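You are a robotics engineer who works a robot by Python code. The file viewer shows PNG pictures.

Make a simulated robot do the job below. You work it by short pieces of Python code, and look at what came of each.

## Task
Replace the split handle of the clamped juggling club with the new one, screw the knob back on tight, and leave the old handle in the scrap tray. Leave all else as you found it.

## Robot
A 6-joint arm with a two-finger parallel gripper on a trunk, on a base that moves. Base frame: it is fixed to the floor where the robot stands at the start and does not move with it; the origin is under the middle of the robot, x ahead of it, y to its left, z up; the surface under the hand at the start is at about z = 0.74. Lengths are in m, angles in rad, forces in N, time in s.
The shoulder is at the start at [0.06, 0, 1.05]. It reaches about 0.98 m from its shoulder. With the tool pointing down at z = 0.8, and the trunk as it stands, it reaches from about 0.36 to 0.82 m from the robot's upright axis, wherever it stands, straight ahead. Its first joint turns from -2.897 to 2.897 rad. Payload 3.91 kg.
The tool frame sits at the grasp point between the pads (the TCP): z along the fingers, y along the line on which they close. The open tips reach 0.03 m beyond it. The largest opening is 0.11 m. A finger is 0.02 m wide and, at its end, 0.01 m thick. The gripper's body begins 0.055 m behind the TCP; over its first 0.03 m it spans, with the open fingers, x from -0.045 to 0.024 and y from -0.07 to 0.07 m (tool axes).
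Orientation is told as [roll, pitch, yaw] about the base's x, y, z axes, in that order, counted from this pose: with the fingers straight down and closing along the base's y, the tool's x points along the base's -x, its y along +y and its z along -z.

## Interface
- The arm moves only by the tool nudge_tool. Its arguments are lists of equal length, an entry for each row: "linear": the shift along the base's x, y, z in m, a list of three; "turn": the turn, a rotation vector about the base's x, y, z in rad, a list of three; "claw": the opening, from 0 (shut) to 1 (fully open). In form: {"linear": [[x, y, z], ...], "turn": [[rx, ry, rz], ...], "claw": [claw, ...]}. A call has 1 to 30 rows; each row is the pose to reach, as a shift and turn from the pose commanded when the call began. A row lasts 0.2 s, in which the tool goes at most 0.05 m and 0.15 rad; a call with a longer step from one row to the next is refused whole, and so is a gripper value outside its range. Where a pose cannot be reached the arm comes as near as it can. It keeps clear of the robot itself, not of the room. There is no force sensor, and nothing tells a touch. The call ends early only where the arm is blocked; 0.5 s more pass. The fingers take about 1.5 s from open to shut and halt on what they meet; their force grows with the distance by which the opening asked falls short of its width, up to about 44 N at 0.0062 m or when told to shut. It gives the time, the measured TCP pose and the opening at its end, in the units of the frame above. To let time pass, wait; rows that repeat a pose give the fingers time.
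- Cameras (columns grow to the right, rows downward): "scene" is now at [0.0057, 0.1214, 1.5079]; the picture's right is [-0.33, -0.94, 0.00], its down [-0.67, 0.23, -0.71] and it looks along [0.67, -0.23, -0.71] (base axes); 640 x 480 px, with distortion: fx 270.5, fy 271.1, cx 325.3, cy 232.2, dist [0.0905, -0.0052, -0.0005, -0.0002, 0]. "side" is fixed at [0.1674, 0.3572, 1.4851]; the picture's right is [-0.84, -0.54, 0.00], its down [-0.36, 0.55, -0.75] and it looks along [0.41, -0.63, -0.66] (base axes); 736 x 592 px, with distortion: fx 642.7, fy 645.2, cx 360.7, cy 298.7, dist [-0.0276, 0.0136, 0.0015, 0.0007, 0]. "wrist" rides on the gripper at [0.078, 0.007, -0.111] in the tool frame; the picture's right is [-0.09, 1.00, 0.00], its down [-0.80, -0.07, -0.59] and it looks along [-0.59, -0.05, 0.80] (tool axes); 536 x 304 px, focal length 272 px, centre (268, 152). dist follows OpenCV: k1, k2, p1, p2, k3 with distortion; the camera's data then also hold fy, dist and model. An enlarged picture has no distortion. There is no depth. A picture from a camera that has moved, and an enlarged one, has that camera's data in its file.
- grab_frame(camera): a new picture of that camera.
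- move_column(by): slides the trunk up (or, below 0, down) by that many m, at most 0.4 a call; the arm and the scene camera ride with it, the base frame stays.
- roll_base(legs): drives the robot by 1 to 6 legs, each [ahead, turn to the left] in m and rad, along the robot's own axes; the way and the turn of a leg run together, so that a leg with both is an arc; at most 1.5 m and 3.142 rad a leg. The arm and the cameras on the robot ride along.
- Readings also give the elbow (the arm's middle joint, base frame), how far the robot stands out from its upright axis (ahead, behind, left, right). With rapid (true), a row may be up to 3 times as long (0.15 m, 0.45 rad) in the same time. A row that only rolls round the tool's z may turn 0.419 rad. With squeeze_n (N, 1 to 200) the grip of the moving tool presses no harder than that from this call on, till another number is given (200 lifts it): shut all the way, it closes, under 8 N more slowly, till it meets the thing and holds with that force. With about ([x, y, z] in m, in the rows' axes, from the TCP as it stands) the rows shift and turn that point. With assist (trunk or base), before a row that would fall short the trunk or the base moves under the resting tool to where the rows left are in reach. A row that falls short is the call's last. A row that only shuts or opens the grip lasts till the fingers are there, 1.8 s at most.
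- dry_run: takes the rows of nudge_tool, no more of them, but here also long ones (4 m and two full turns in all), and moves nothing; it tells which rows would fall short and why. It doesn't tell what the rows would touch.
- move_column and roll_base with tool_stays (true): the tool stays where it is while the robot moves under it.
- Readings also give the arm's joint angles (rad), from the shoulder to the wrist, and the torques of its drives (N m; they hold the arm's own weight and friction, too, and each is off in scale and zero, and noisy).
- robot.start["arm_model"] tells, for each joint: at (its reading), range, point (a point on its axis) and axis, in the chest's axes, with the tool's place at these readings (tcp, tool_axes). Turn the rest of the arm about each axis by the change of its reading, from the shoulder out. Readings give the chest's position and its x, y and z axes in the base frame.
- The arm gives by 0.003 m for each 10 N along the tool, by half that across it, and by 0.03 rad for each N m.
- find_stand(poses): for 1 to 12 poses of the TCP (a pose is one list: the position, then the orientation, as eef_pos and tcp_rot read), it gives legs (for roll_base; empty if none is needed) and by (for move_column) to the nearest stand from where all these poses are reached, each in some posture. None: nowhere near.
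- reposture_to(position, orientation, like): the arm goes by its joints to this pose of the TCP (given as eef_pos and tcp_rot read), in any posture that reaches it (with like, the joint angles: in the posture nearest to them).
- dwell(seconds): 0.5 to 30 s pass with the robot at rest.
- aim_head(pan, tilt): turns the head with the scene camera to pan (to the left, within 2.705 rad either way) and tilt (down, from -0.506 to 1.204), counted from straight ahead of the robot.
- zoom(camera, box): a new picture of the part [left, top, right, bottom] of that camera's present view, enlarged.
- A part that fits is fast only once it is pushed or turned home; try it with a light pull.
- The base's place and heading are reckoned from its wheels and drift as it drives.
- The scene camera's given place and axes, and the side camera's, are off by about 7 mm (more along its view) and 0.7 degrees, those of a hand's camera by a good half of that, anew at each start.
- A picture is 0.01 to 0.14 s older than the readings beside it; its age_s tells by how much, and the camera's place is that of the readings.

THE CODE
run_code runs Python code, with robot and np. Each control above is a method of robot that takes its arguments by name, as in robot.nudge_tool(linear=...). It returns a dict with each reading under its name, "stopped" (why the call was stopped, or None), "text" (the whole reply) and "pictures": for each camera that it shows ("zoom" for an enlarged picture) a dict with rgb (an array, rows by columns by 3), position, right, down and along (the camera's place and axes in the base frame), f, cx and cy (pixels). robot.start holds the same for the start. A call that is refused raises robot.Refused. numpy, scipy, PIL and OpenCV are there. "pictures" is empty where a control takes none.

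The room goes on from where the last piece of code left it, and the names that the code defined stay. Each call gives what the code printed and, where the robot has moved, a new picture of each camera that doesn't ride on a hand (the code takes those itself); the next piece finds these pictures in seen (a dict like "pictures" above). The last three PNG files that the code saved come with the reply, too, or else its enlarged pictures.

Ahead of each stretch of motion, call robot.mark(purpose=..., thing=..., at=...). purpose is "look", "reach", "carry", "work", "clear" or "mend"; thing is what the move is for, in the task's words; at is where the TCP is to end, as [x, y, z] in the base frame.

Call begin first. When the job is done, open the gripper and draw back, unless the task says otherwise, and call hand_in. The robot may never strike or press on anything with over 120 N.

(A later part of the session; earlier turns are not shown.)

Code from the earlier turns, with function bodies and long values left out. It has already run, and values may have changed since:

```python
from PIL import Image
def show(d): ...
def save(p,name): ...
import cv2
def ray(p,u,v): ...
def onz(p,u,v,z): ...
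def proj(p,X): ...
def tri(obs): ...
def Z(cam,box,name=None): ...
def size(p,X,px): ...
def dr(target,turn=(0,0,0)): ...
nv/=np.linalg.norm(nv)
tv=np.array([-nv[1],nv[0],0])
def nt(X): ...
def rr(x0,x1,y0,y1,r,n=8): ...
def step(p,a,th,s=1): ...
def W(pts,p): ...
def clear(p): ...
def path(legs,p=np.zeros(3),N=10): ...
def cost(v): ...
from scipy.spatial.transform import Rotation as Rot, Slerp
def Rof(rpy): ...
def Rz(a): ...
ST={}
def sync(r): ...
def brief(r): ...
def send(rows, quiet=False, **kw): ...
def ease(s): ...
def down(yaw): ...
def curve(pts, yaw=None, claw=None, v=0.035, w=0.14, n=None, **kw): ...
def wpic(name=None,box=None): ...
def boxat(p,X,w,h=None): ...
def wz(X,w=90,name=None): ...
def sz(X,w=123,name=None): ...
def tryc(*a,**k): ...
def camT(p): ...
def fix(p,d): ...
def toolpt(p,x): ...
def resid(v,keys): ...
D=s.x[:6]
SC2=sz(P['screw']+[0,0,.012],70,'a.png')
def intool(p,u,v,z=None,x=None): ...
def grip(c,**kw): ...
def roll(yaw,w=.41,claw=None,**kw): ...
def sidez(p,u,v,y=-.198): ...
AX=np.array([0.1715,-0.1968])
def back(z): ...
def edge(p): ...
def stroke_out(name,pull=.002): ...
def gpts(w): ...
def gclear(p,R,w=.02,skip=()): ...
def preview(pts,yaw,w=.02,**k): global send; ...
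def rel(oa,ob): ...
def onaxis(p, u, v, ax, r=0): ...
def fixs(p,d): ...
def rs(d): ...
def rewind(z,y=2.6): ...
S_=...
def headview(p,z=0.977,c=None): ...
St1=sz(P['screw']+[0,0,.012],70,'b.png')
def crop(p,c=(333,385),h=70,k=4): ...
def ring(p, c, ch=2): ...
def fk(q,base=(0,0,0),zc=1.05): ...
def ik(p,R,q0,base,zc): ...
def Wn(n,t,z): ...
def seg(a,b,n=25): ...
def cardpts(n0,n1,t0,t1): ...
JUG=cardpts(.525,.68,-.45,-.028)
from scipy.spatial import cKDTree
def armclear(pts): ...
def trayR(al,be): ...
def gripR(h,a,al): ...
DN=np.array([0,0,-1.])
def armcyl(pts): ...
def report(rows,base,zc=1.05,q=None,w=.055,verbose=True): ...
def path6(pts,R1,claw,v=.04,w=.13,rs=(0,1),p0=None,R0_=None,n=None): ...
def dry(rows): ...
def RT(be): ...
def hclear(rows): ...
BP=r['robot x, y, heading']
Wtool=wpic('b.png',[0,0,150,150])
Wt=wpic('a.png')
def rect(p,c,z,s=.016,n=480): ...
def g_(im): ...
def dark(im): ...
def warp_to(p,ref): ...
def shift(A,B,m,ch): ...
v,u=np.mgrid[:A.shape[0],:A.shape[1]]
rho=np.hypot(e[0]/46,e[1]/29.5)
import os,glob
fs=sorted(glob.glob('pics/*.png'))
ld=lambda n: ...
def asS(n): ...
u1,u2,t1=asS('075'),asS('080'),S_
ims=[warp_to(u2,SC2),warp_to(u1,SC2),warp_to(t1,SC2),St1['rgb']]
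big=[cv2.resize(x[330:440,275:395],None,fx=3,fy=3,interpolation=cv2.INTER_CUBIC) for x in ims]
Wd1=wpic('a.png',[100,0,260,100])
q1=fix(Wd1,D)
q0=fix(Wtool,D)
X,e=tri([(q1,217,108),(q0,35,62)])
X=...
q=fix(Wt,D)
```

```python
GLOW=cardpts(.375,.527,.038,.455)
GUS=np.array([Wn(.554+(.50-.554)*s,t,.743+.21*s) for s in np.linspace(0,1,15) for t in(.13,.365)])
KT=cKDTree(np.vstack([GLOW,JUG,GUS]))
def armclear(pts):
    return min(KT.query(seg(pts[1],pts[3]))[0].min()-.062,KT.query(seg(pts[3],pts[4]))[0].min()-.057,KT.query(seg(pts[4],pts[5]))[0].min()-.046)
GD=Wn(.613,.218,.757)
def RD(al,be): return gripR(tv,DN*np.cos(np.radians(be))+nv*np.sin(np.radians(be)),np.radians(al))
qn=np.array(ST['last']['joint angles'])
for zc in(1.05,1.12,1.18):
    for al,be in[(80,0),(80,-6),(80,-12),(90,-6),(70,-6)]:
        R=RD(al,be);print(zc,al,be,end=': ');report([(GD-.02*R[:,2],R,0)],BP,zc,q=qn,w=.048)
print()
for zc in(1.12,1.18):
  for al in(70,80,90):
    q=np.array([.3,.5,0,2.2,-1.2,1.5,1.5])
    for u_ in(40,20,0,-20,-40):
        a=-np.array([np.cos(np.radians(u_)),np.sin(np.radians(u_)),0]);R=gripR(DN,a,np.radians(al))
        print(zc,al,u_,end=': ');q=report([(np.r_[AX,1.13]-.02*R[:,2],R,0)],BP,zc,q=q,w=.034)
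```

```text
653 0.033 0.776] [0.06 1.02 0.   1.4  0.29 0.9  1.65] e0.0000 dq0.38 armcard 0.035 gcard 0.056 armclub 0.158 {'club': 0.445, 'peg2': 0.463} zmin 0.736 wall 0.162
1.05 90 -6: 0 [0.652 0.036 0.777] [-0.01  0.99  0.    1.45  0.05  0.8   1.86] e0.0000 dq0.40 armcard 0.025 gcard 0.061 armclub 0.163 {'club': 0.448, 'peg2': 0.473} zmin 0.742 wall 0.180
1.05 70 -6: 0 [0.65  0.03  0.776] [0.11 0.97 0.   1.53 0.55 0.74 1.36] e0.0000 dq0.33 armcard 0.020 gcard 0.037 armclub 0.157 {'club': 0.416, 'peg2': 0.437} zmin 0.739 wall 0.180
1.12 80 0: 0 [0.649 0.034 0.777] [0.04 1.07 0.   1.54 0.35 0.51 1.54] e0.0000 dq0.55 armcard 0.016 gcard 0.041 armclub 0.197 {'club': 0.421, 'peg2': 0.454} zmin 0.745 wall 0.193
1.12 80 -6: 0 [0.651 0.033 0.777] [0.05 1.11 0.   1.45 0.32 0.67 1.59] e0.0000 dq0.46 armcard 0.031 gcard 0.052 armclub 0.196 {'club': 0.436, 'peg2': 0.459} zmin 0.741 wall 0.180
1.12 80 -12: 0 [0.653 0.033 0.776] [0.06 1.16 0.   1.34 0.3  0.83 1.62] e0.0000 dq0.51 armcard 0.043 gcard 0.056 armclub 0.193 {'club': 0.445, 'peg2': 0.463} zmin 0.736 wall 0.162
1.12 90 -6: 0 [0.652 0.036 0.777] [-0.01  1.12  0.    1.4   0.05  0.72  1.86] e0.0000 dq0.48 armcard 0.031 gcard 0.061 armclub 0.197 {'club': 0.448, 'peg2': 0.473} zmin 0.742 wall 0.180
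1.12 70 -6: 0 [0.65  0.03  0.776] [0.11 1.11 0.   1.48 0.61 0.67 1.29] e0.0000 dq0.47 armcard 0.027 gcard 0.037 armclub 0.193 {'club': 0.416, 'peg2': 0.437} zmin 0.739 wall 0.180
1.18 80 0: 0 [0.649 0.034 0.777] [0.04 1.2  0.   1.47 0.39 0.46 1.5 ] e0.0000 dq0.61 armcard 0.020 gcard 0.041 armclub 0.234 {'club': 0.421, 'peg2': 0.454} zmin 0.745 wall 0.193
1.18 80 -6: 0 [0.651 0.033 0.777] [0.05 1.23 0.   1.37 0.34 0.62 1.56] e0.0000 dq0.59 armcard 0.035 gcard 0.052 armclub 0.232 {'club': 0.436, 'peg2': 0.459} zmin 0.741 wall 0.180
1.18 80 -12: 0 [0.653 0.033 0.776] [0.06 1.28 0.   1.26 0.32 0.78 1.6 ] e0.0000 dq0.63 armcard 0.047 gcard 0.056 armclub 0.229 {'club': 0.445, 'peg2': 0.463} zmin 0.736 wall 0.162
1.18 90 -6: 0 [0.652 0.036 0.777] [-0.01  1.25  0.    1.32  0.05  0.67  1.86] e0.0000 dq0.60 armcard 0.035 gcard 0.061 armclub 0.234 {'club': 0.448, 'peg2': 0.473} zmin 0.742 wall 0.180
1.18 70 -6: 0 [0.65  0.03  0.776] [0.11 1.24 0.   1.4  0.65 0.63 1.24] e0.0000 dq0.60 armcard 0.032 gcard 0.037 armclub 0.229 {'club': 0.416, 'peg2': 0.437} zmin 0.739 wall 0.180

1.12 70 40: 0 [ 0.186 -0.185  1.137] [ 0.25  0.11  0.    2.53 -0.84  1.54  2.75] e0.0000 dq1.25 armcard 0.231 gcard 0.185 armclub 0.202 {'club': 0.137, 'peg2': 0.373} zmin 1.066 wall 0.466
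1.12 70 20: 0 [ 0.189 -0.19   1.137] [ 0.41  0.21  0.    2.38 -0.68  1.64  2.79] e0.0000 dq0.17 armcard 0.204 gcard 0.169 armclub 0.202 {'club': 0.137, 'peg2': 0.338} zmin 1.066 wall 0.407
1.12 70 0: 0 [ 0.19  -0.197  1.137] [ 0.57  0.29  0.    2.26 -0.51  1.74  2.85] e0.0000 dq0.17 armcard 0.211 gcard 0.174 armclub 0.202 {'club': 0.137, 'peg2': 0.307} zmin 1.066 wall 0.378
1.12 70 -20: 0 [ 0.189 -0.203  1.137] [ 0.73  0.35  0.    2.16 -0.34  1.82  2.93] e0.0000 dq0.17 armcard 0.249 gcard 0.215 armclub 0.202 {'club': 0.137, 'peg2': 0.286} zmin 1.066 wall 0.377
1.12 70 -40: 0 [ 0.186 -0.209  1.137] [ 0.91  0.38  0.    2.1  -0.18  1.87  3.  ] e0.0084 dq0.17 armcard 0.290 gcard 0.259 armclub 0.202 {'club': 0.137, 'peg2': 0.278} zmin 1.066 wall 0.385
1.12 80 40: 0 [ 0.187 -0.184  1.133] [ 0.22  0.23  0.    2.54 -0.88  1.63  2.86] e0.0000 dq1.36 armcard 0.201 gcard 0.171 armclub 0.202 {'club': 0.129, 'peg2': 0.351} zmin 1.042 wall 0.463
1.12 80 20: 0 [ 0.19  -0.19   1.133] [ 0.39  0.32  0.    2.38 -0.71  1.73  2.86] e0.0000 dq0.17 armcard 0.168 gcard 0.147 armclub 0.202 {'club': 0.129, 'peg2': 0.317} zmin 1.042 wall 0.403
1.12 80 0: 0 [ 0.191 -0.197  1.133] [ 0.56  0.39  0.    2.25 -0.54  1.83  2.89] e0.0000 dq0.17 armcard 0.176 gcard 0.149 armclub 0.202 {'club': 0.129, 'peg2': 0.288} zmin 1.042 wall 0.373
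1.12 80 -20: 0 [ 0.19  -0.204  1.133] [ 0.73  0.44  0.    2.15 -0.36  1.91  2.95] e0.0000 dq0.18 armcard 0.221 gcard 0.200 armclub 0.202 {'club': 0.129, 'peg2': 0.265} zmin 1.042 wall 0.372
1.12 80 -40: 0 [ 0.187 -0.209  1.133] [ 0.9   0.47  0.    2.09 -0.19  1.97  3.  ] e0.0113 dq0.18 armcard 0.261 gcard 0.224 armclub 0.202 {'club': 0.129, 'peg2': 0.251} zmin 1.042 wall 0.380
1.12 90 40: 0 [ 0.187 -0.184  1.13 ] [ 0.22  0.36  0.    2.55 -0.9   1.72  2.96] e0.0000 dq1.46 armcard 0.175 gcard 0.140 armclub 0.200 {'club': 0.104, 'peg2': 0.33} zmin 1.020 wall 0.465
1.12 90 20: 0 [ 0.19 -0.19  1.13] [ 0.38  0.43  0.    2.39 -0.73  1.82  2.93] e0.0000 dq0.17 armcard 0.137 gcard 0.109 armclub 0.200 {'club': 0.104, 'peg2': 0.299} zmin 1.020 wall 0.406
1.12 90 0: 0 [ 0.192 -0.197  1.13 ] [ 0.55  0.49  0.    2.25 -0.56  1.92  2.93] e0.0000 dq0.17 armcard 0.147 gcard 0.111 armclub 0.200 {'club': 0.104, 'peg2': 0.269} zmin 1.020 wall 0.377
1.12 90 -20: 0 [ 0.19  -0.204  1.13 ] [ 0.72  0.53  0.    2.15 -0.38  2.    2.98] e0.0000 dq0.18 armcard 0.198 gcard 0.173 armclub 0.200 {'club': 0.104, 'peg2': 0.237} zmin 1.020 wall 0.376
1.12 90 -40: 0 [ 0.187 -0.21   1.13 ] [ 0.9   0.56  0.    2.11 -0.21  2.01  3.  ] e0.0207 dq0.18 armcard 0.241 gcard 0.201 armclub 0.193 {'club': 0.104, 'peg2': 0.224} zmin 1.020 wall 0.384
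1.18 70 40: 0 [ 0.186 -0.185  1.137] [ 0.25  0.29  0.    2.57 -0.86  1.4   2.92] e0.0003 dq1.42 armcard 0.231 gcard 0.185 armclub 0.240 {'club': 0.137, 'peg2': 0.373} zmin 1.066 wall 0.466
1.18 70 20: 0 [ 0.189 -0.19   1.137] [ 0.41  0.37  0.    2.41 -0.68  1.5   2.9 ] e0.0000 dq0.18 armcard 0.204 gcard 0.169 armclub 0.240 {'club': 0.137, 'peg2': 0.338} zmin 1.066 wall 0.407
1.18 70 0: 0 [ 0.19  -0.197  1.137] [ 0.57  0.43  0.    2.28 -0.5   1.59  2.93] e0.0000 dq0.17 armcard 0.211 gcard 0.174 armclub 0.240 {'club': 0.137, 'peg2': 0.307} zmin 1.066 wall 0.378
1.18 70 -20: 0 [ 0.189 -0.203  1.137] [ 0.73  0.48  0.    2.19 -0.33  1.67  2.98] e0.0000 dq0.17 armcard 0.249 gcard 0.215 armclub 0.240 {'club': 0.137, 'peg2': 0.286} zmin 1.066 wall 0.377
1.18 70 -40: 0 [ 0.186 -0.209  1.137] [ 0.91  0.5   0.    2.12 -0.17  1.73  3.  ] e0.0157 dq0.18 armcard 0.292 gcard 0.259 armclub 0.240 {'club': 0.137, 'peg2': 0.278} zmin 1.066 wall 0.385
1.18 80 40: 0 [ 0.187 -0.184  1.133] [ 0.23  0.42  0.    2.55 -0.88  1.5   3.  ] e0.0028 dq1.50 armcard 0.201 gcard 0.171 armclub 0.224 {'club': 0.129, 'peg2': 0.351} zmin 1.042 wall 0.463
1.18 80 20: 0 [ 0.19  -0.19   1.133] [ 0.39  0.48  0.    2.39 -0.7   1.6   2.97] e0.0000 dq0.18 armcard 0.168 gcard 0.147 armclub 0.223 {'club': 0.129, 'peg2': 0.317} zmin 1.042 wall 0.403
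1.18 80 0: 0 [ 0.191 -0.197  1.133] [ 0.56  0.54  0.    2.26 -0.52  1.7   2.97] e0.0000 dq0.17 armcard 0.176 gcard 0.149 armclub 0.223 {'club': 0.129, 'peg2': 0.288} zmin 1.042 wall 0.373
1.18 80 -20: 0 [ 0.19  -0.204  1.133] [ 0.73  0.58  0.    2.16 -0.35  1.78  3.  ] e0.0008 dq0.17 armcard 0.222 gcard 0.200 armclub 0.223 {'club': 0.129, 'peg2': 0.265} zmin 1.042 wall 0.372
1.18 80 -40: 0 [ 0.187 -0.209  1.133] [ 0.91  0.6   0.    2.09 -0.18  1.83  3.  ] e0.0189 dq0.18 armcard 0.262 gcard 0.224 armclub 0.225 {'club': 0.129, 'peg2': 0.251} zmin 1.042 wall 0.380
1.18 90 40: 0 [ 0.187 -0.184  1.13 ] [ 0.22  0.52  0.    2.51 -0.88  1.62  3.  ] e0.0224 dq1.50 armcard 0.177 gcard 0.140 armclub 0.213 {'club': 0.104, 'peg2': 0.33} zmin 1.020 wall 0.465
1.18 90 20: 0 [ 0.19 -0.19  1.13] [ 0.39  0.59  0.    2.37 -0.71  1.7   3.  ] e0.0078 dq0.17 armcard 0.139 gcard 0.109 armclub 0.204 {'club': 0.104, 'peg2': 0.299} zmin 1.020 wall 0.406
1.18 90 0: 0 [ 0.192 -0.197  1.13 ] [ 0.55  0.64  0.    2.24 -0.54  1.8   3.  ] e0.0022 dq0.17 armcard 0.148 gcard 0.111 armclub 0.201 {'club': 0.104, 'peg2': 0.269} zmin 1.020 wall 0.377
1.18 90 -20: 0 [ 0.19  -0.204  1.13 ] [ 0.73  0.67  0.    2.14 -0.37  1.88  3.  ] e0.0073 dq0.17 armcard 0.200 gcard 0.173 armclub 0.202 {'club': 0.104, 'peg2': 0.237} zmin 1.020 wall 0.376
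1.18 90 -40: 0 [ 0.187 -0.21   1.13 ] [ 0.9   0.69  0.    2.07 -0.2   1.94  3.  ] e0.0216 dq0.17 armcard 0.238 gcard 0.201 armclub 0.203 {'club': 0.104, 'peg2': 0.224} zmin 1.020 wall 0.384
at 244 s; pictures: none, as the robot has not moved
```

```python
FL=np.diag([-1.,-1,1])
def RD2(al,be): return RD(al,be)@FL
for zc in(1.05,1.18):
    for al,be in[(55,-6),(55,-12),(55,-18),(60,-12),(70,-12)]:
        R=RD2(al,be);print(zc,al,be,end=': ');report([(Wn(.613,.225,.757)-.022*R[:,2],R,0)],BP,zc,q=np.array([.1,1,0,1.4,.6,.8,-1.9]),w=.046)
print()
for zc in(1.05,1.18):
  for al in(55,):
    q=np.array([.3,.3,0,2.2,-.8,1.5,-.5])
    for u_ in(40,20,0,-30,-60,-90):
        a=-np.array([np.cos(np.radians(u_)),np.sin(np.radians(u_)),0]);R=gripR(DN,a,np.radians(al))@FL
        print(zc,al,u_,end=': ');q=report([(np.r_[AX,1.125]-.022*R[:,2],R,0)],BP,zc,q=q,w=.034)
```

```text
1.05 55 -6: 0 [0.65  0.031 0.775] [ 0.18  1.01  0.    1.56  0.91  0.82 -2.13] e0.0000 dq0.31 armcard 0.009 gcard 0.023 armclub 0.151 {'club': 0.385, 'peg2': 0.357} zmin 0.739 wall 0.181
1.05 55 -12: 0 [0.652 0.031 0.775] [ 0.19  1.04  0.    1.48  0.83  0.93 -1.99] e0.0000 dq0.23 armcard 0.018 gcard 0.031 armclub 0.149 {'club': 0.394, 'peg2': 0.361} zmin 0.735 wall 0.168
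1.05 55 -18: 0 [0.653 0.03  0.774] [ 0.19  1.09  0.    1.39  0.77  1.04 -1.88] e0.0000 dq0.24 armcard 0.024 gcard 0.039 armclub 0.146 {'club': 0.403, 'peg2': 0.366} zmin 0.731 wall 0.143
1.05 60 -12: 0 [0.652 0.032 0.776] [ 0.16  1.03  0.    1.47  0.73  0.9  -1.9 ] e0.0000 dq0.13 armcard 0.023 gcard 0.037 armclub 0.151 {'club': 0.4, 'peg2': 0.372} zmin 0.735 wall 0.166
1.05 70 -12: 0 [0.654 0.035 0.777] [ 0.1   1.02  0.    1.44  0.51  0.88 -1.69] e0.0000 dq0.21 armcard 0.031 gcard 0.050 armclub 0.155 {'club': 0.415, 'peg2': 0.399} zmin 0.737 wall 0.163
1.18 55 -6: 0 [0.65  0.031 0.775] [ 0.18  1.28  0.    1.4   1.01  0.76 -2.26] e0.0000 dq0.41 armcard 0.021 gcard 0.023 armclub 0.222 {'club': 0.385, 'peg2': 0.357} zmin 0.739 wall 0.181
1.18 55 -12: 0 [0.652 0.031 0.775] [ 0.19  1.32  0.    1.32  0.89  0.86 -2.1 ] e0.0000 dq0.32 armcard 0.031 gcard 0.031 armclub 0.219 {'club': 0.394, 'peg2': 0.361} zmin 0.735 wall 0.168
1.18 55 -18: 0 [0.653 0.03  0.774] [ 0.19  1.36  0.    1.22  0.81  0.97 -1.96] e0.0000 dq0.36 armcard 0.038 gcard 0.039 armclub 0.214 {'club': 0.403, 'peg2': 0.366} zmin 0.731 wall 0.143
1.18 60 -12: 0 [0.652 0.032 0.776] [ 0.16  1.3   0.    1.31  0.79  0.82 -2.  ] e0.0000 dq0.30 armcard 0.036 gcard 0.037 armclub 0.222 {'club': 0.4, 'peg2': 0.372} zmin 0.735 wall 0.166
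1.18 70 -12: 0 [0.654 0.035 0.777] [ 0.1   1.28  0.    1.29  0.56  0.78 -1.77] e0.0000 dq0.28 armcard 0.044 gcard 0.050 armclub 0.227 {'club': 0.415, 'peg2': 0.399} zmin 0.737 wall 0.163

1.05 55 40: 0 [ 0.185 -0.185  1.138] [ 0.33 -0.2   0.    2.42 -0.76  1.58 -0.73] e0.0000 dq0.50 armcard 0.278 gcard 0.257 armclub 0.171 {'club': 0.133, 'peg2': 0.373} zmin 1.111 wall 0.478
1.05 55 20: 0 [ 0.188 -0.191  1.138] [ 0.46 -0.07  0.    2.3  -0.62  1.68 -0.59] e0.0000 dq0.14 armcard 0.257 gcard 0.253 armclub 0.171 {'club': 0.133, 'peg2': 0.374} zmin 1.111 wall 0.425
1.05 55 0: 0 [ 0.19  -0.197  1.138] [ 0.61  0.03  0.    2.19 -0.47  1.77 -0.46] e0.0000 dq0.15 armcard 0.262 gcard 0.252 armclub 0.171 {'club': 0.133, 'peg2': 0.358} zmin 1.111 wall 0.399
1.05 55 -30: 0 [ 0.187 -0.206  1.138] [ 0.83  0.12  0.    2.08 -0.24  1.87 -0.24] e0.0000 dq0.23 armcard 0.312 gcard 0.280 armclub 0.171 {'club': 0.133, 'peg2': 0.347} zmin 1.111 wall 0.398
1.05 55 -60: 0 [ 0.181 -0.212  1.138] [1.06 0.15 0.   2.04 0.01 1.91 0.01] e0.0000 dq0.25 armcard 0.365 gcard 0.306 armclub 0.171 {'club': 0.133, 'peg2': 0.348} zmin 1.111 wall 0.441
1.05 55 -90: 0 [ 0.172 -0.215  1.138] [1.29 0.12 0.   2.09 0.26 1.87 0.26] e0.0000 dq0.25 armcard 0.378 gcard 0.334 armclub 0.171 {'club': 0.133, 'peg2': 0.35} zmin 1.111 wall 0.543
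1.18 55 40: 0 [ 0.185 -0.185  1.138] [ 0.33  0.12  0.    2.57 -0.8   1.25 -0.4 ] e0.0055 dq0.37 armcard 0.275 gcard 0.257 armclub 0.240 {'club': 0.133, 'peg2': 0.373} zmin 1.111 wall 0.478
1.18 55 20: 0 [ 0.188 -0.191  1.138] [ 0.46  0.21  0.    2.45 -0.63  1.34 -0.35] e0.0000 dq0.17 armcard 0.257 gcard 0.253 armclub 0.240 {'club': 0.133, 'peg2': 0.374} zmin 1.111 wall 0.425
1.18 55 0: 0 [ 0.19  -0.197  1.138] [ 0.61  0.28  0.    2.33 -0.47  1.43 -0.28] e0.0000 dq0.17 armcard 0.262 gcard 0.252 armclub 0.240 {'club': 0.133, 'peg2': 0.358} zmin 1.111 wall 0.399
1.18 55 -30: 0 [ 0.187 -0.206  1.138] [ 0.83  0.35  0.    2.21 -0.23  1.53 -0.15] e0.0000 dq0.24 armcard 0.312 gcard 0.280 armclub 0.240 {'club': 0.133, 'peg2': 0.347} zmin 1.111 wall 0.398
1.18 55 -60: 0 [ 0.181 -0.212  1.138] [1.06 0.37 0.   2.17 0.01 1.56 0.01] e0.0000 dq0.24 armcard 0.365 gcard 0.306 armclub 0.240 {'club': 0.133, 'peg2': 0.348} zmin 1.111 wall 0.441
1.18 55 -90: 0 [ 0.172 -0.215  1.138] [1.29 0.34 0.   2.22 0.25 1.52 0.17] e0.0000 dq0.24 armcard 0.433 gcard 0.334 armclub 0.240 {'club': 0.133, 'peg2': 0.35} zmin 1.111 wall 0.543
at 244 s; pictures: none, as the robot has not moved
```

```python
robot.mark(purpose='reach',thing='the screwdriver',at=[0.651,0.031,0.777])
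r=robot.move_column(by=0.13,tool_stays=True);brief(r);sync(r);ZC=r['chest position'][2]
Rd=RD2(58,-9);GD=Wn(.613,.225,.757);pd=GD-.023*Rd[:,2]
hov=pd+[0,0,.12]+.025*nv
base_rows=path6([ST['p']+[0,0,-.01]-.03*nv+.03*tv,hov+[0,0,.12]+.02*nv,hov],Rd@FL,.46,n=27)
rows=[(p,R@Rot.from_rotvec([0,0,-np.pi*(i+1)/27]).as_matrix(),c) for i,(p,R,c) in enumerate(base_rows)]
print(max(np.linalg.norm(Rot.from_matrix(b[1]@a[1].T).as_rotvec()) for a,b in zip(rows,rows[1:])))
q=np.array(r['joint angles'])
report(rows[::2]+[(pd+[0,0,.06]+.008*nv,Rd,0),(pd,Rd,0)],BP,ZC,q=q,w=.05);dry(rows+[(pd,Rd,.46)])
```

```text
t 246.1 pos [0.7308, -0.0307, 1.078] rot [0.217, 0.308, -1.703] w 0.0659 q [0.169, 0.768, 0.0, 1.377, 0.419, 0.813, 1.339] tq [-0.06, -24.8, 0.05, -8.69, 0.15, -0.11, -0.03] chest 1.1777  
0.10865163792361605
0 [ 0.729 -0.027  1.077] [0.17 0.77 0.   1.38 0.43 0.82 1.22] e0.0000 dq0.12 armcard 0.251 gcard 0.144 armclub 0.238 {'club': 0.488, 'peg2': 0.546} zmin 1.035 wall 0.104
1 [ 0.724 -0.018  1.073] [0.16 0.77 0.   1.39 0.45 0.83 0.99] e0.0000 dq0.23 armcard 0.249 gcard 0.135 armclub 0.238 {'club': 0.487, 'peg2': 0.54} zmin 1.030 wall 0.110
2 [ 0.718 -0.009  1.065] [0.15 0.77 0.   1.41 0.48 0.84 0.76] e0.0000 dq0.23 armcard 0.241 gcard 0.127 armclub 0.238 {'club': 0.485, 'peg2': 0.534} zmin 1.020 wall 0.121
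3 [ 0.711 -0.001  1.053] [0.15 0.78 0.   1.43 0.51 0.83 0.52] e0.0000 dq0.24 armcard 0.229 gcard 0.117 armclub 0.238 {'club': 0.475, 'peg2': 0.529} zmin 1.008 wall 0.131
4 [0.706 0.006 1.038] [0.14 0.8  0.   1.45 0.54 0.83 0.27] e0.0000 dq0.25 armcard 0.214 gcard 0.108 armclub 0.238 {'club': 0.469, 'peg2': 0.526} zmin 0.992 wall 0.137
5 [0.7   0.011 1.021] [0.14 0.82 0.   1.46 0.57 0.82 0.02] e0.0000 dq0.25 armcard 0.197 gcard 0.104 armclub 0.238 {'club': 0.457, 'peg2': 0.515} zmin 0.975 wall 0.145
6 [0.695 0.014 1.003] [ 0.14  0.85  0.    1.47  0.6   0.82 -0.23] e0.0000 dq0.25 armcard 0.181 gcard 0.079 armclub 0.238 {'club': 0.434, 'peg2': 0.505} zmin 0.957 wall 0.155
7 [0.691 0.017 0.984] [ 0.15  0.88  0.    1.47  0.63  0.82 -0.48] e0.0000 dq0.25 armcard 0.165 gcard 0.055 armclub 0.238 {'club': 0.416, 'peg2': 0.499} zmin 0.937 wall 0.153
8 [0.687 0.019 0.966] [ 0.15  0.92  0.    1.47  0.67  0.82 -0.74] e0.0000 dq0.25 armcard 0.150 gcard 0.041 armclub 0.238 {'club': 0.405, 'peg2': 0.474} zmin 0.918 wall 0.151
9 [0.684 0.021 0.948] [ 0.15  0.95  0.    1.46  0.69  0.83 -0.99] e0.0000 dq0.25 armcard 0.136 gcard 0.024 armclub 0.238 {'club': 0.401, 'peg2': 0.452} zmin 0.901 wall 0.152
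10 [0.681 0.022 0.932] [ 0.16  0.98  0.    1.45  0.72  0.84 -1.24] e0.0000 dq0.25 armcard 0.125 gcard 0.030 armclub 0.237 {'club': 0.392, 'peg2': 0.436} zmin 0.885 wall 0.149
11 [0.679 0.023 0.918] [ 0.16  1.02  0.    1.44  0.74  0.86 -1.48] e0.0000 dq0.24 armcard 0.116 gcard 0.047 armclub 0.236 {'club': 0.391, 'peg2': 0.427} zmin 0.873 wall 0.148
12 [0.677 0.024 0.905] [ 0.17  1.05  0.    1.42  0.75  0.87 -1.72] e0.0000 dq0.24 armcard 0.109 gcard 0.052 armclub 0.235 {'club': 0.4, 'peg2': 0.418} zmin 0.863 wall 0.147
13 [0.675 0.024 0.896] [ 0.18  1.07  0.    1.4   0.77  0.9  -1.95] e0.0000 dq0.23 armcard 0.101 gcard 0.058 armclub 0.234 {'club': 0.416, 'peg2': 0.41} zmin 0.858 wall 0.149
14 [0.659 0.029 0.836] [ 0.17  1.16  0.    1.42  0.84  0.82 -2.05] e0.0000 dq0.10 armcard 0.061 gcard 0.049 armclub 0.230 {'club': 0.4, 'peg2': 0.381} zmin 0.798 wall 0.166
15 [0.651 0.031 0.776] [ 0.17  1.28  0.    1.37  0.88  0.78 -2.12] e0.0000 dq0.12 armcard 0.030 gcard 0.030 armclub 0.221 {'club': 0.393, 'peg2': 0.365} zmin 0.738 wall 0.174
every row is in reach
at 246 s; pictures: scene, side
```

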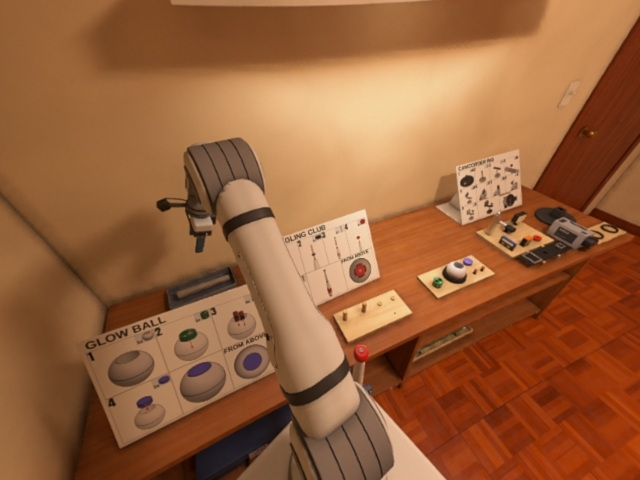

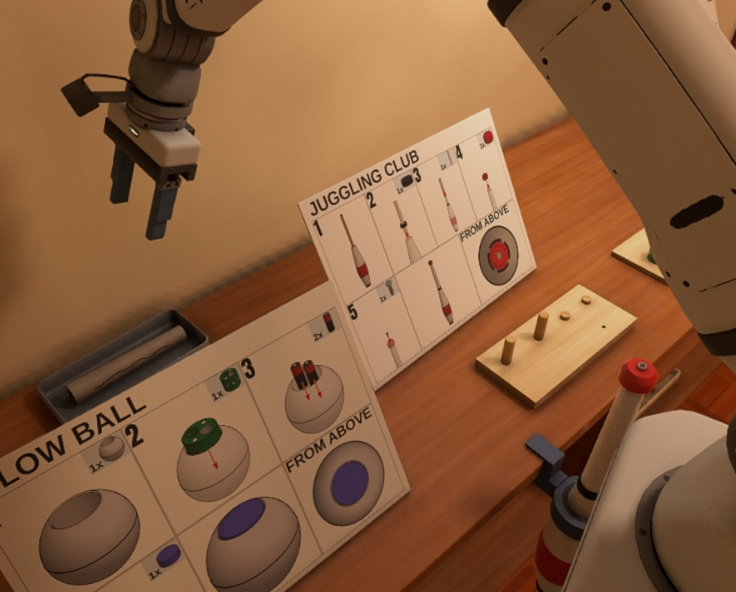

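```python
N=28
fine=path6([ST['p']+[0,0,-.005]-.01*nv+.03*tv,hov+[0,0,.14]+.04*nv,hov],Rd@FL,.46,n=400)
rows=[]
for i in range(1,N+1):
    s=(i/N)**2.2;k=min(1,i/22)
    R=Rot.from_rotvec(k*Rot.from_matrix(Rd@FL@ST['R'].T).as_rotvec()).as_matrix()@ST['R']@Rot.from_rotvec([0,0,-np.pi*k]).as_matrix()
    rows.append((fine[min(399,int(s*400))][0],R,.46))
print(max(np.linalg.norm(Rot.from_matrix(b[1]@a[1].T).as_rotvec()) for a,b in zip(rows,rows[1:])),max(np.linalg.norm(b[0]-a[0]) for a,b in zip(rows,rows[1:])))
cl=[KT.query(gpts(.06)@R.T+p)[0].min() for p,R,c in rows];print(np.round(cl,3))
if min(cl)>.04:
    send(rows)
    Wd3=wpic('a.png');Wd4=wpic('b.png',[215,0,345,190])
```

```text
0.13334455846727758 0.01502339475320909
[0.142 0.141 0.142 0.144 0.145 0.148 0.15  0.151 0.154 0.156 0.154 0.149
 0.143 0.136 0.131 0.123 0.112 0.102 0.096 0.091 0.08  0.072 0.067 0.064
 0.062 0.061 0.059 0.058]
t 252.1 pos [0.6754, 0.0249, 0.898] rot [0.185, -0.552, 1.193] w 0.0509 q [0.176, 1.07, 0.0, 1.401, 0.766, 0.901, -1.944] tq [-0.06, -25.51, 0.04, -6.54, 0.35, 0.32, -0.08] chest 1.1777
at 252 s; pictures: scene, side, a.png, b.png
```

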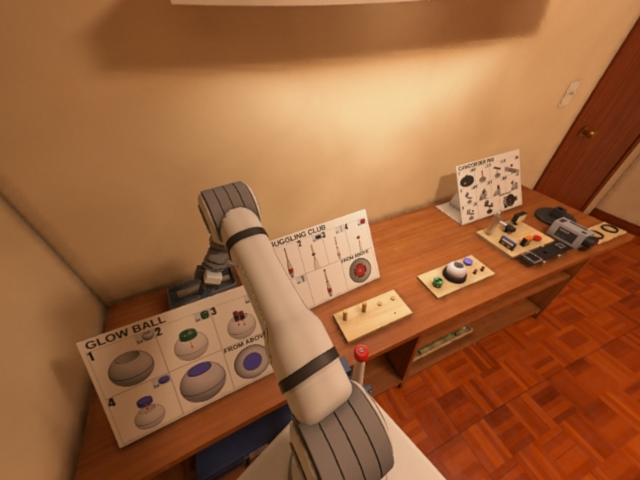

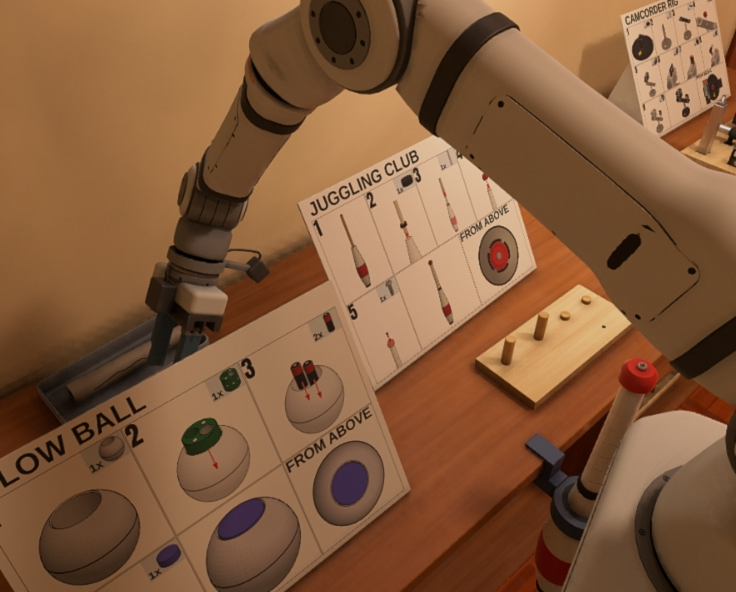

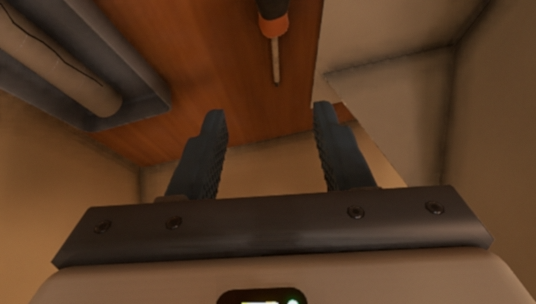

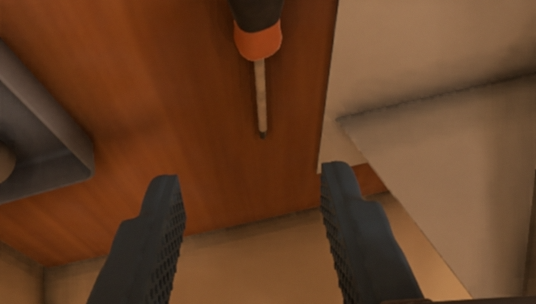

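```python
Wd5=wpic('a.png',[232,45,322,96]);Wd6=wpic('b.png',[228,0,318,51])
q=fix(Wd3,D)
for z in(.745,.75,.757): print(z,'tip',nt(onz(q,277,85,z)),'shaft root',nt(onz(q,275,38,z)),'band',nt(onz(q,273,14,z)))
print(tri([(fix(Wd3,D),273.5,12),(fix(Wd1,D),216,111)]))
```

```text
0.745 tip [0.6132 0.3807 0.745 ] shaft root [0.6119 0.3011 0.745 ] band [0.6123 0.2721 0.745 ]
0.75 tip [0.614  0.3735 0.75  ] shaft root [0.6127 0.2959 0.75  ] band [0.6131 0.2676 0.75  ]
0.757 tip [0.6151 0.3634 0.757 ] shaft root [0.6138 0.2886 0.757 ] band [0.6142 0.2612 0.757 ]
(array([0.661 , 0.0713, 0.7629]), [0.0002065394017316495, 0.00020653940173150705])
at 252 s; pictures: a.png, b.png
```

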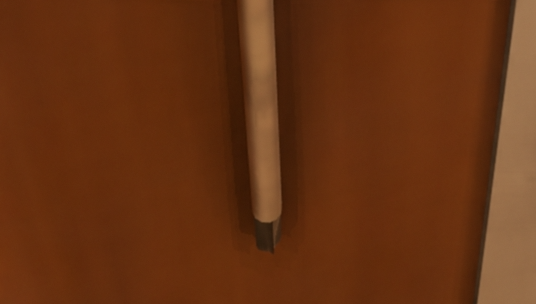

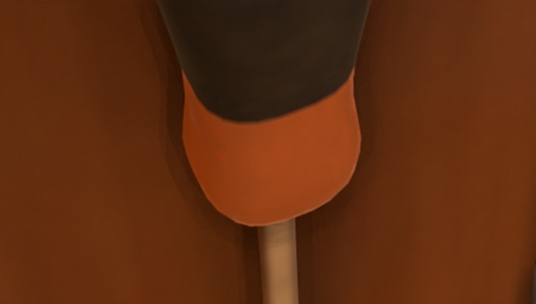

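```python
acc=np.mean([wpic(None,[232,55,322,106])['rgb'].astype(float) for _ in range(4)],0)
cr=acc[130:215,225:310];cr=np.clip(cr*1.8,0,255).astype('u1')
Image.fromarray(cv2.resize(cr,None,fx=8,fy=8,interpolation=cv2.INTER_CUBIC)).save('a.png')
p=wpic('b.png',[262,68,292,92]);print(p['f'])
```

```text
3440.5
at 252 s; pictures: a.png, b.png
```

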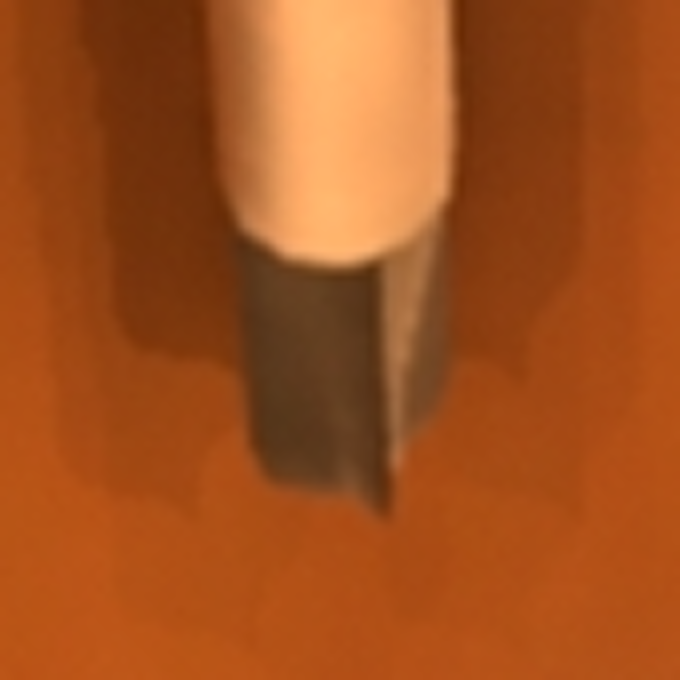

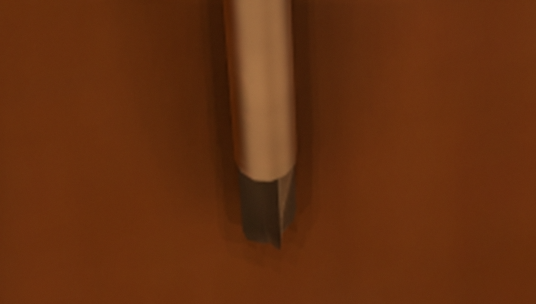

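```python
Rd=RD2(58,-8);GD=Wn(.6137,.224,.7552);pd=GD-.023*Rd[:,2];print(pd)
rows=path6([pd+[0,0,.07]+.008*nv,pd+[0,0,.025]+.002*nv],Rd,.46,v=.022)
send(rows)
Wd7=wpic('a.png');Z('side',[100,150,400,400],'b.png');Z('scene',[150,200,310,320],'c.png')
q=fix(Wd7,D);print([proj(q,Wn(.6137,t,.7552)).round(1) for t in(.18,.224,.28,.367)])
```

```text
[0.6511 0.0301 0.7745]
t 253.7 pos [0.6515, 0.0312, 0.8011] rot [0.162, -0.553, 1.204] w 0.0509 q [0.171, 1.223, 0.0, 1.408, 0.883, 0.777, -2.119] tq [-0.12, -25.43, 0.05, -5.78, 0.14, 0.49, -0.01] chest 1.1777  
[array([256.5,  26.6]), array([264.7,  84.6]), array([270.6, 126.6]), array([275.7, 162.5])]
at 254 s; pictures: scene, side, a.png, b.png, c.png
```

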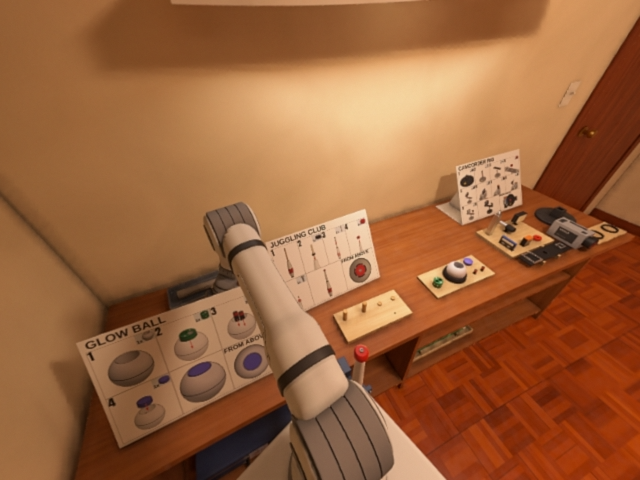

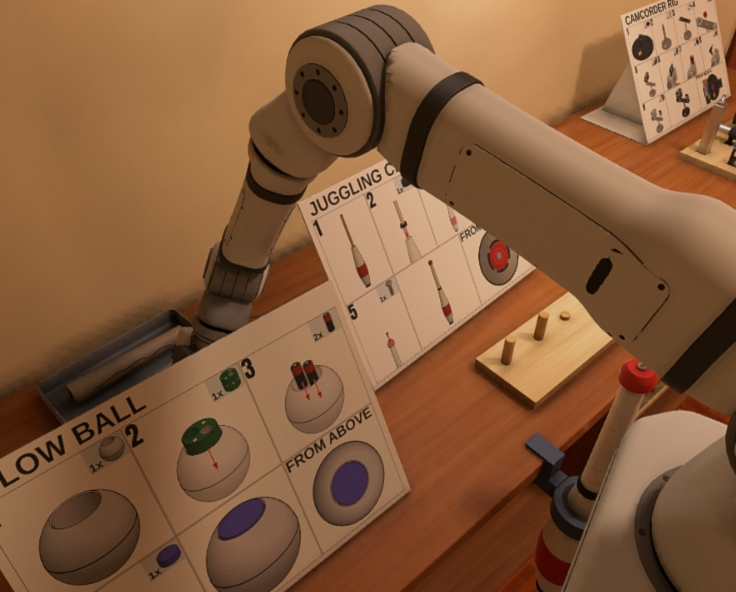

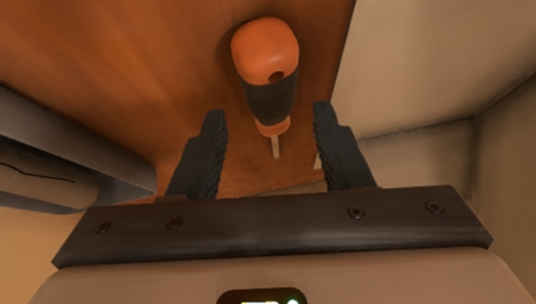

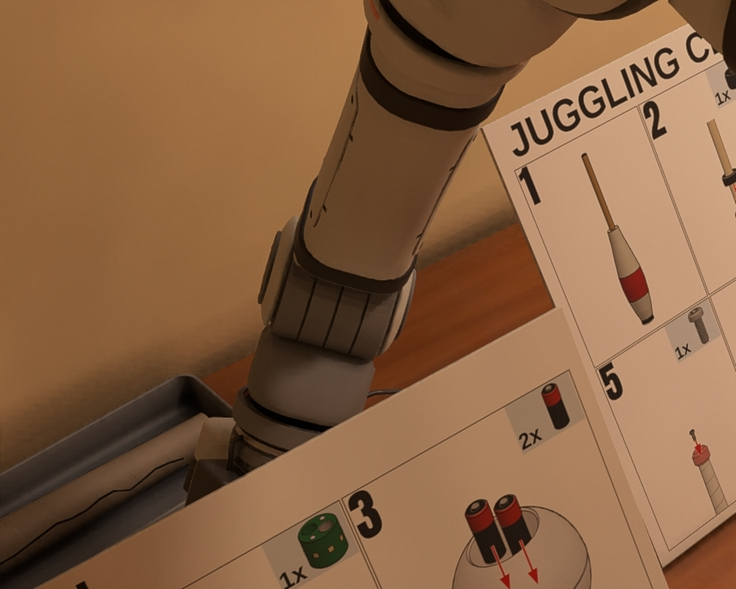

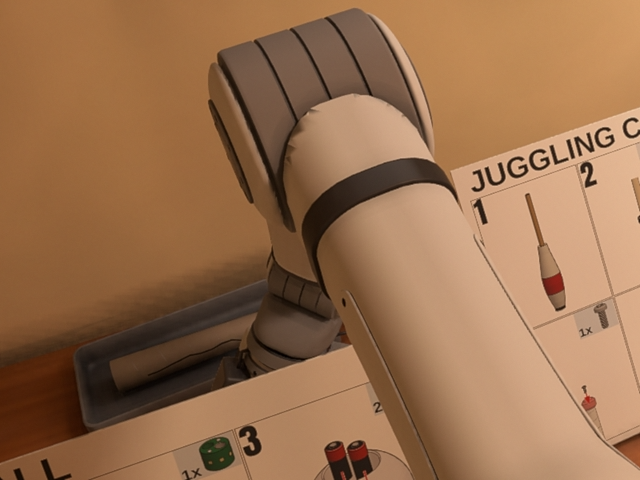

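```python
send(path6([pd],Rd,.46,v=.008))
Wd8=wpic('a.png',[180,40,360,200])
grip(0.2)
Wd9=wpic('b.png',[180,40,360,200])
```

```text
t 254.9 pos [0.6498, 0.0303, 0.7767] rot [0.162, -0.553, 1.204] w 0.0509 q [0.171, 1.276, 0.0, 1.377, 0.901, 0.764, -2.142] tq [-0.35, -26.36, -0.12, -5.32, 0.29, 0.33, -0.09] chest 1.1777  
t 255.6 pos [0.6498, 0.0304, 0.7764] rot [0.163, -0.553, 1.204] w 0.0333 q [0.171, 1.276, 0.0, 1.377, 0.901, 0.764, -2.142] tq [-0.02, -25.72, 0.04, -5.84, 0.22, 0.41, -0.05] chest 1.1777
at 256 s; pictures: scene, side, a.png, b.png
```

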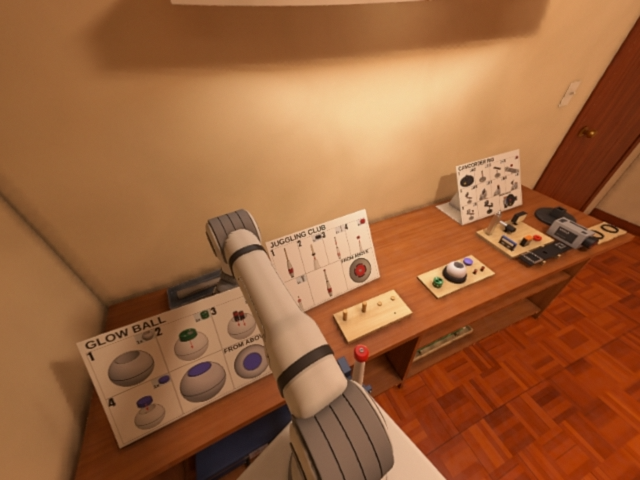

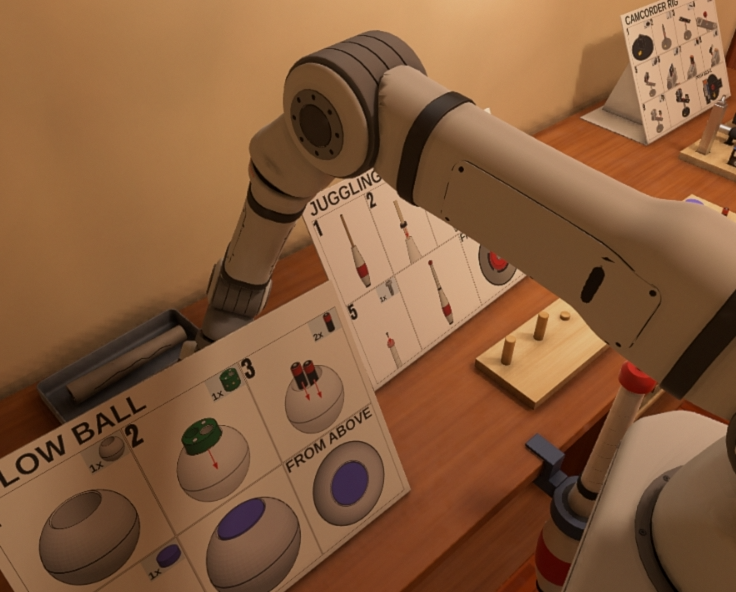

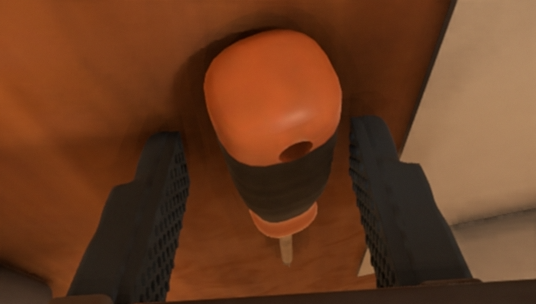

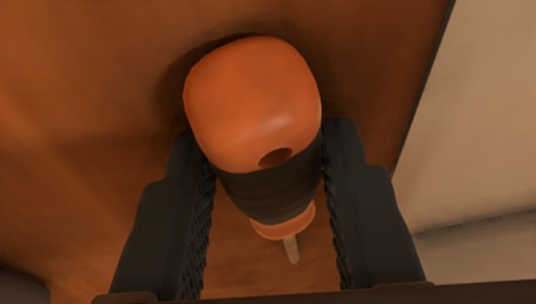

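```python
robot.mark(purpose='carry',thing='the screwdriver, to the screw',at=[0.186,-0.209,1.14])
send(path6([pd+[0,0,.025]+.002*nv],Rd,.2,v=.008))
Wd10=wpic('a.png',[180,40,360,200]);Wd11=wpic('b.png',[235,145,325,196])
```

```text
t 256.8 pos [0.6527, 0.0299, 0.8016] rot [0.162, -0.551, 1.204] w 0.0333 q [0.171, 1.223, 0.0, 1.408, 0.881, 0.775, -2.117] tq [-0.03, -25.91, -0.06, -5.98, 0.4, 0.58, -0.06] chest 1.1777
at 257 s; pictures: scene, side, a.png, b.png
```

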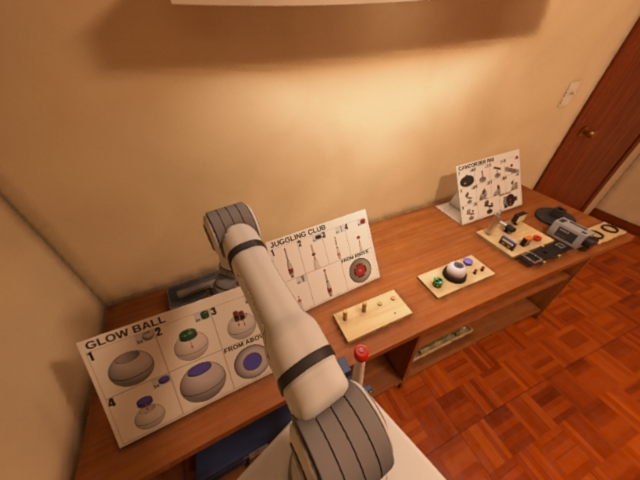

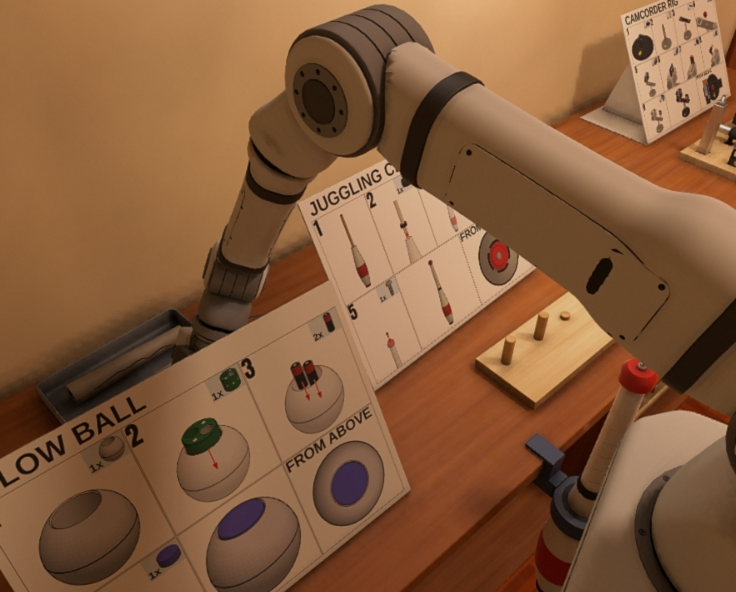

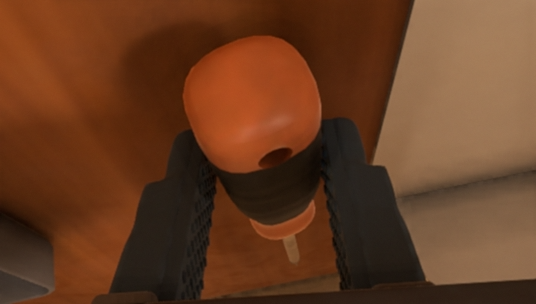

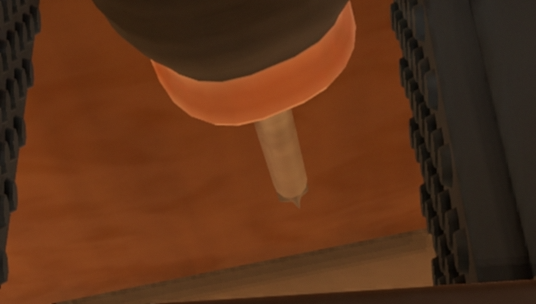

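```python
# driver axis in the tool frame, from the butt and the tip in the wrist view
tipT=intool(Wd11,292,194,z=.023+.143*np.cos(np.radians(58)));buttT=intool(Wd10,252,95,z=.025-.044*np.cos(np.radians(58)))
axT=(tipT-buttT)/np.linalg.norm(tipT-buttT);print(tipT,buttT,axT,np.linalg.norm(tipT-buttT),np.degrees(np.arccos(axT[2])))
def Rclub(u_):
    a=-np.array([np.cos(np.radians(u_)),np.sin(np.radians(u_)),0]);R=gripR(DN,a,np.radians(58))@FL
    d=R@axT;w=np.cross(d,DN);return Rot.from_rotvec(w/np.linalg.norm(w)*np.arcsin(np.linalg.norm(w))).as_matrix()@R
HT=seg(buttT,tipT,12)
Rc=Rclub(-28);ph=np.r_[AX,.977+.03]-Rc@tipT;print(ph)
rows1=path6([pd+[0,0,.10]+.02*nv,Wn(.68,.21,1.0),Wn(.64,.19,1.13),Wn(.55,.14,1.16)],Rd,.2,v=.04)
rows2=path6([Wn(.45,.08,1.20),ph+[.06,0,.06],ph],Rc,.2,v=.04,p0=rows1[-1][0],R0_=Rd,w=.12)
q=report(rows1[::2],BP,ZC,w=.034);report(rows2[::2]+rows2[-1:],BP,ZC,q=q,w=.034);hclear(rows1[::2]+rows2[::2]);print(len(rows1),len(rows2));dry((rows1[::2]+rows2)[:30])
```

```text
[-0.109   0.0067  0.0988] [ 0.0304 -0.0008  0.0017] [-0.8197  0.0437  0.5712] 0.16998771773126722 55.16690706956306
[ 0.1879 -0.2059  1.153 ]
0 [0.658 0.028 0.818] [ 0.17  1.19  0.    1.41  0.86  0.79 -2.09] e0.0000 dq0.03 armcard 0.051 gcard 0.043 armclub 0.228 {'club': 0.398, 'peg2': 0.374} zmin 0.782 wall 0.169
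1 [0.67  0.024 0.873] [ 0.18  1.1   0.    1.42  0.8   0.85 -2.01] e0.0000 dq0.09 armcard 0.086 gcard 0.055 armclub 0.233 {'club': 0.409, 'peg2': 0.396} zmin 0.836 wall 0.156
2 [0.679 0.017 0.944] [ 0.19  0.99  0.    1.42  0.74  0.94 -1.91] e0.0000 dq0.12 armcard 0.122 gcard 0.055 armclub 0.237 {'club': 0.42, 'peg2': 0.428} zmin 0.907 wall 0.145
3 [0.674 0.009 1.022] [ 0.2   0.85  0.    1.45  0.68  1.02 -1.84] e0.0000 dq0.14 armcard 0.177 gcard 0.077 armclub 0.238 {'club': 0.425, 'peg2': 0.456} zmin 0.985 wall 0.147
4 [ 0.649 -0.001  1.093] [ 0.22  0.7   0.    1.53  0.65  1.1  -1.8 ] e0.0000 dq0.15 armcard 0.235 gcard 0.083 armclub 0.238 {'club': 0.417, 'peg2': 0.479} zmin 1.056 wall 0.169
5 [ 0.606 -0.011  1.141] [ 0.25  0.55  0.    1.65  0.63  1.13 -1.8 ] e0.0000 dq0.15 armcard 0.273 gcard 0.111 armclub 0.238 {'club': 0.397, 'peg2': 0.487} zmin 1.104 wall 0.207
6 [ 0.567 -0.02   1.16 ] [ 0.29  0.45  0.    1.76  0.63  1.14 -1.83] e0.0000 dq0.11 armcard 0.285 gcard 0.126 armclub 0.238 {'club': 0.373, 'peg2': 0.482} zmin 1.123 wall 0.242
0 [ 0.554 -0.024  1.164] [ 0.28  0.42  0.    1.77  0.56  1.15 -1.69] e0.0000 dq0.14 armcard 0.293 gcard 0.126 armclub 0.238 {'club': 0.367, 'peg2': 0.489} zmin 1.125 wall 0.249
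1 [ 0.52  -0.037  1.174] [ 0.29  0.36  0.    1.82  0.44  1.2  -1.43] e0.0000 dq0.26 armcard 0.308 gcard 0.127 armclub 0.238 {'club': 0.358, 'peg2': 0.492} zmin 1.132 wall 0.262
2 [ 0.476 -0.058  1.183] [ 0.32  0.3   0.    1.87  0.32  1.26 -1.21] e0.0000 dq0.22 armcard 0.320 gcard 0.140 armclub 0.238 {'club': 0.349, 'peg2': 0.486} zmin 1.140 wall 0.277
3 [ 0.427 -0.084  1.19 ] [ 0.37  0.24  0.    1.94  0.22  1.34 -1.02] e0.0000 dq0.19 armcard 0.329 gcard 0.159 armclub 0.238 {'club': 0.302, 'peg2': 0.456} zmin 1.147 wall 0.295
4 [ 0.375 -0.114  1.194] [ 0.44  0.2   0.    2.    0.11  1.42 -0.86] e0.0000 dq0.16 armcard 0.334 gcard 0.196 armclub 0.238 {'club': 0.253, 'peg2': 0.432} zmin 1.149 wall 0.316
5 [ 0.323 -0.144  1.193] [ 0.53  0.18  0.    2.06  0.01  1.48 -0.72] e0.0000 dq0.14 armcard 0.337 gcard 0.235 armclub 0.238 {'club': 0.214, 'peg2': 0.413} zmin 1.150 wall 0.338
6 [ 0.274 -0.172  1.188] [ 0.62  0.18  0.    2.11 -0.09  1.52 -0.57] e0.0000 dq0.14 armcard 0.337 gcard 0.259 armclub 0.238 {'club': 0.185, 'peg2': 0.4} zmin 1.148 wall 0.362
7 [ 0.231 -0.193  1.178] [ 0.71  0.21  0.    2.16 -0.18  1.55 -0.42] e0.0000 dq0.16 armcard 0.333 gcard 0.273 armclub 0.238 {'club': 0.166, 'peg2': 0.392} zmin 1.142 wall 0.385
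8 [ 0.199 -0.205  1.162] [ 0.78  0.27  0.    2.19 -0.24  1.56 -0.23] e0.0000 dq0.18 armcard 0.323 gcard 0.284 armclub 0.238 {'club': 0.155, 'peg2': 0.37} zmin 1.133 wall 0.394
9 [ 0.188 -0.206  1.153] [ 0.81  0.31  0.    2.21 -0.26  1.57 -0.13] e0.0000 dq0.10 armcard 0.315 gcard 0.285 armclub 0.238 {'club': 0.147, 'peg2': 0.362} zmin 1.124 wall 0.396
[0.688 0.17  0.793] card 0.053 club 0.481 | [0.701 0.165 0.848] card 0.080 club 0.491 | [0.71  0.159 0.919] card 0.108 club 0.497 | [0.705 0.151 0.997] card 0.091 club 0.490 | [0.68  0.141 1.068] card 0.089 club 0.472 | [0.637 0.131 1.116] card 0.104 club 0.443 | [0.598 0.122 1.135] card 0.114 club 0.412 | [0.593 0.114 1.13 ] card 0.109 club 0.400 | [0.571 0.09  1.121] card 0.099 club 0.368 | [0.534 0.056 1.11 ] card 0.092 club 0.332 | [0.487 0.013 1.098] card 0.095 club 0.295 | [ 0.431 -0.034  1.084] card 0.113 club 0.259 | [ 0.37  -0.082  1.069] card 0.144 club 0.206 | [ 0.308 -0.127  1.052] card 0.190 club 0.135 | [ 0.247 -0.165  1.034] card 0.242 club 0.067 | [ 0.193 -0.19   1.016] card 0.287 club 0.021 | 
13 18
every row is in reach
at 257 s; pictures: scene, side
```

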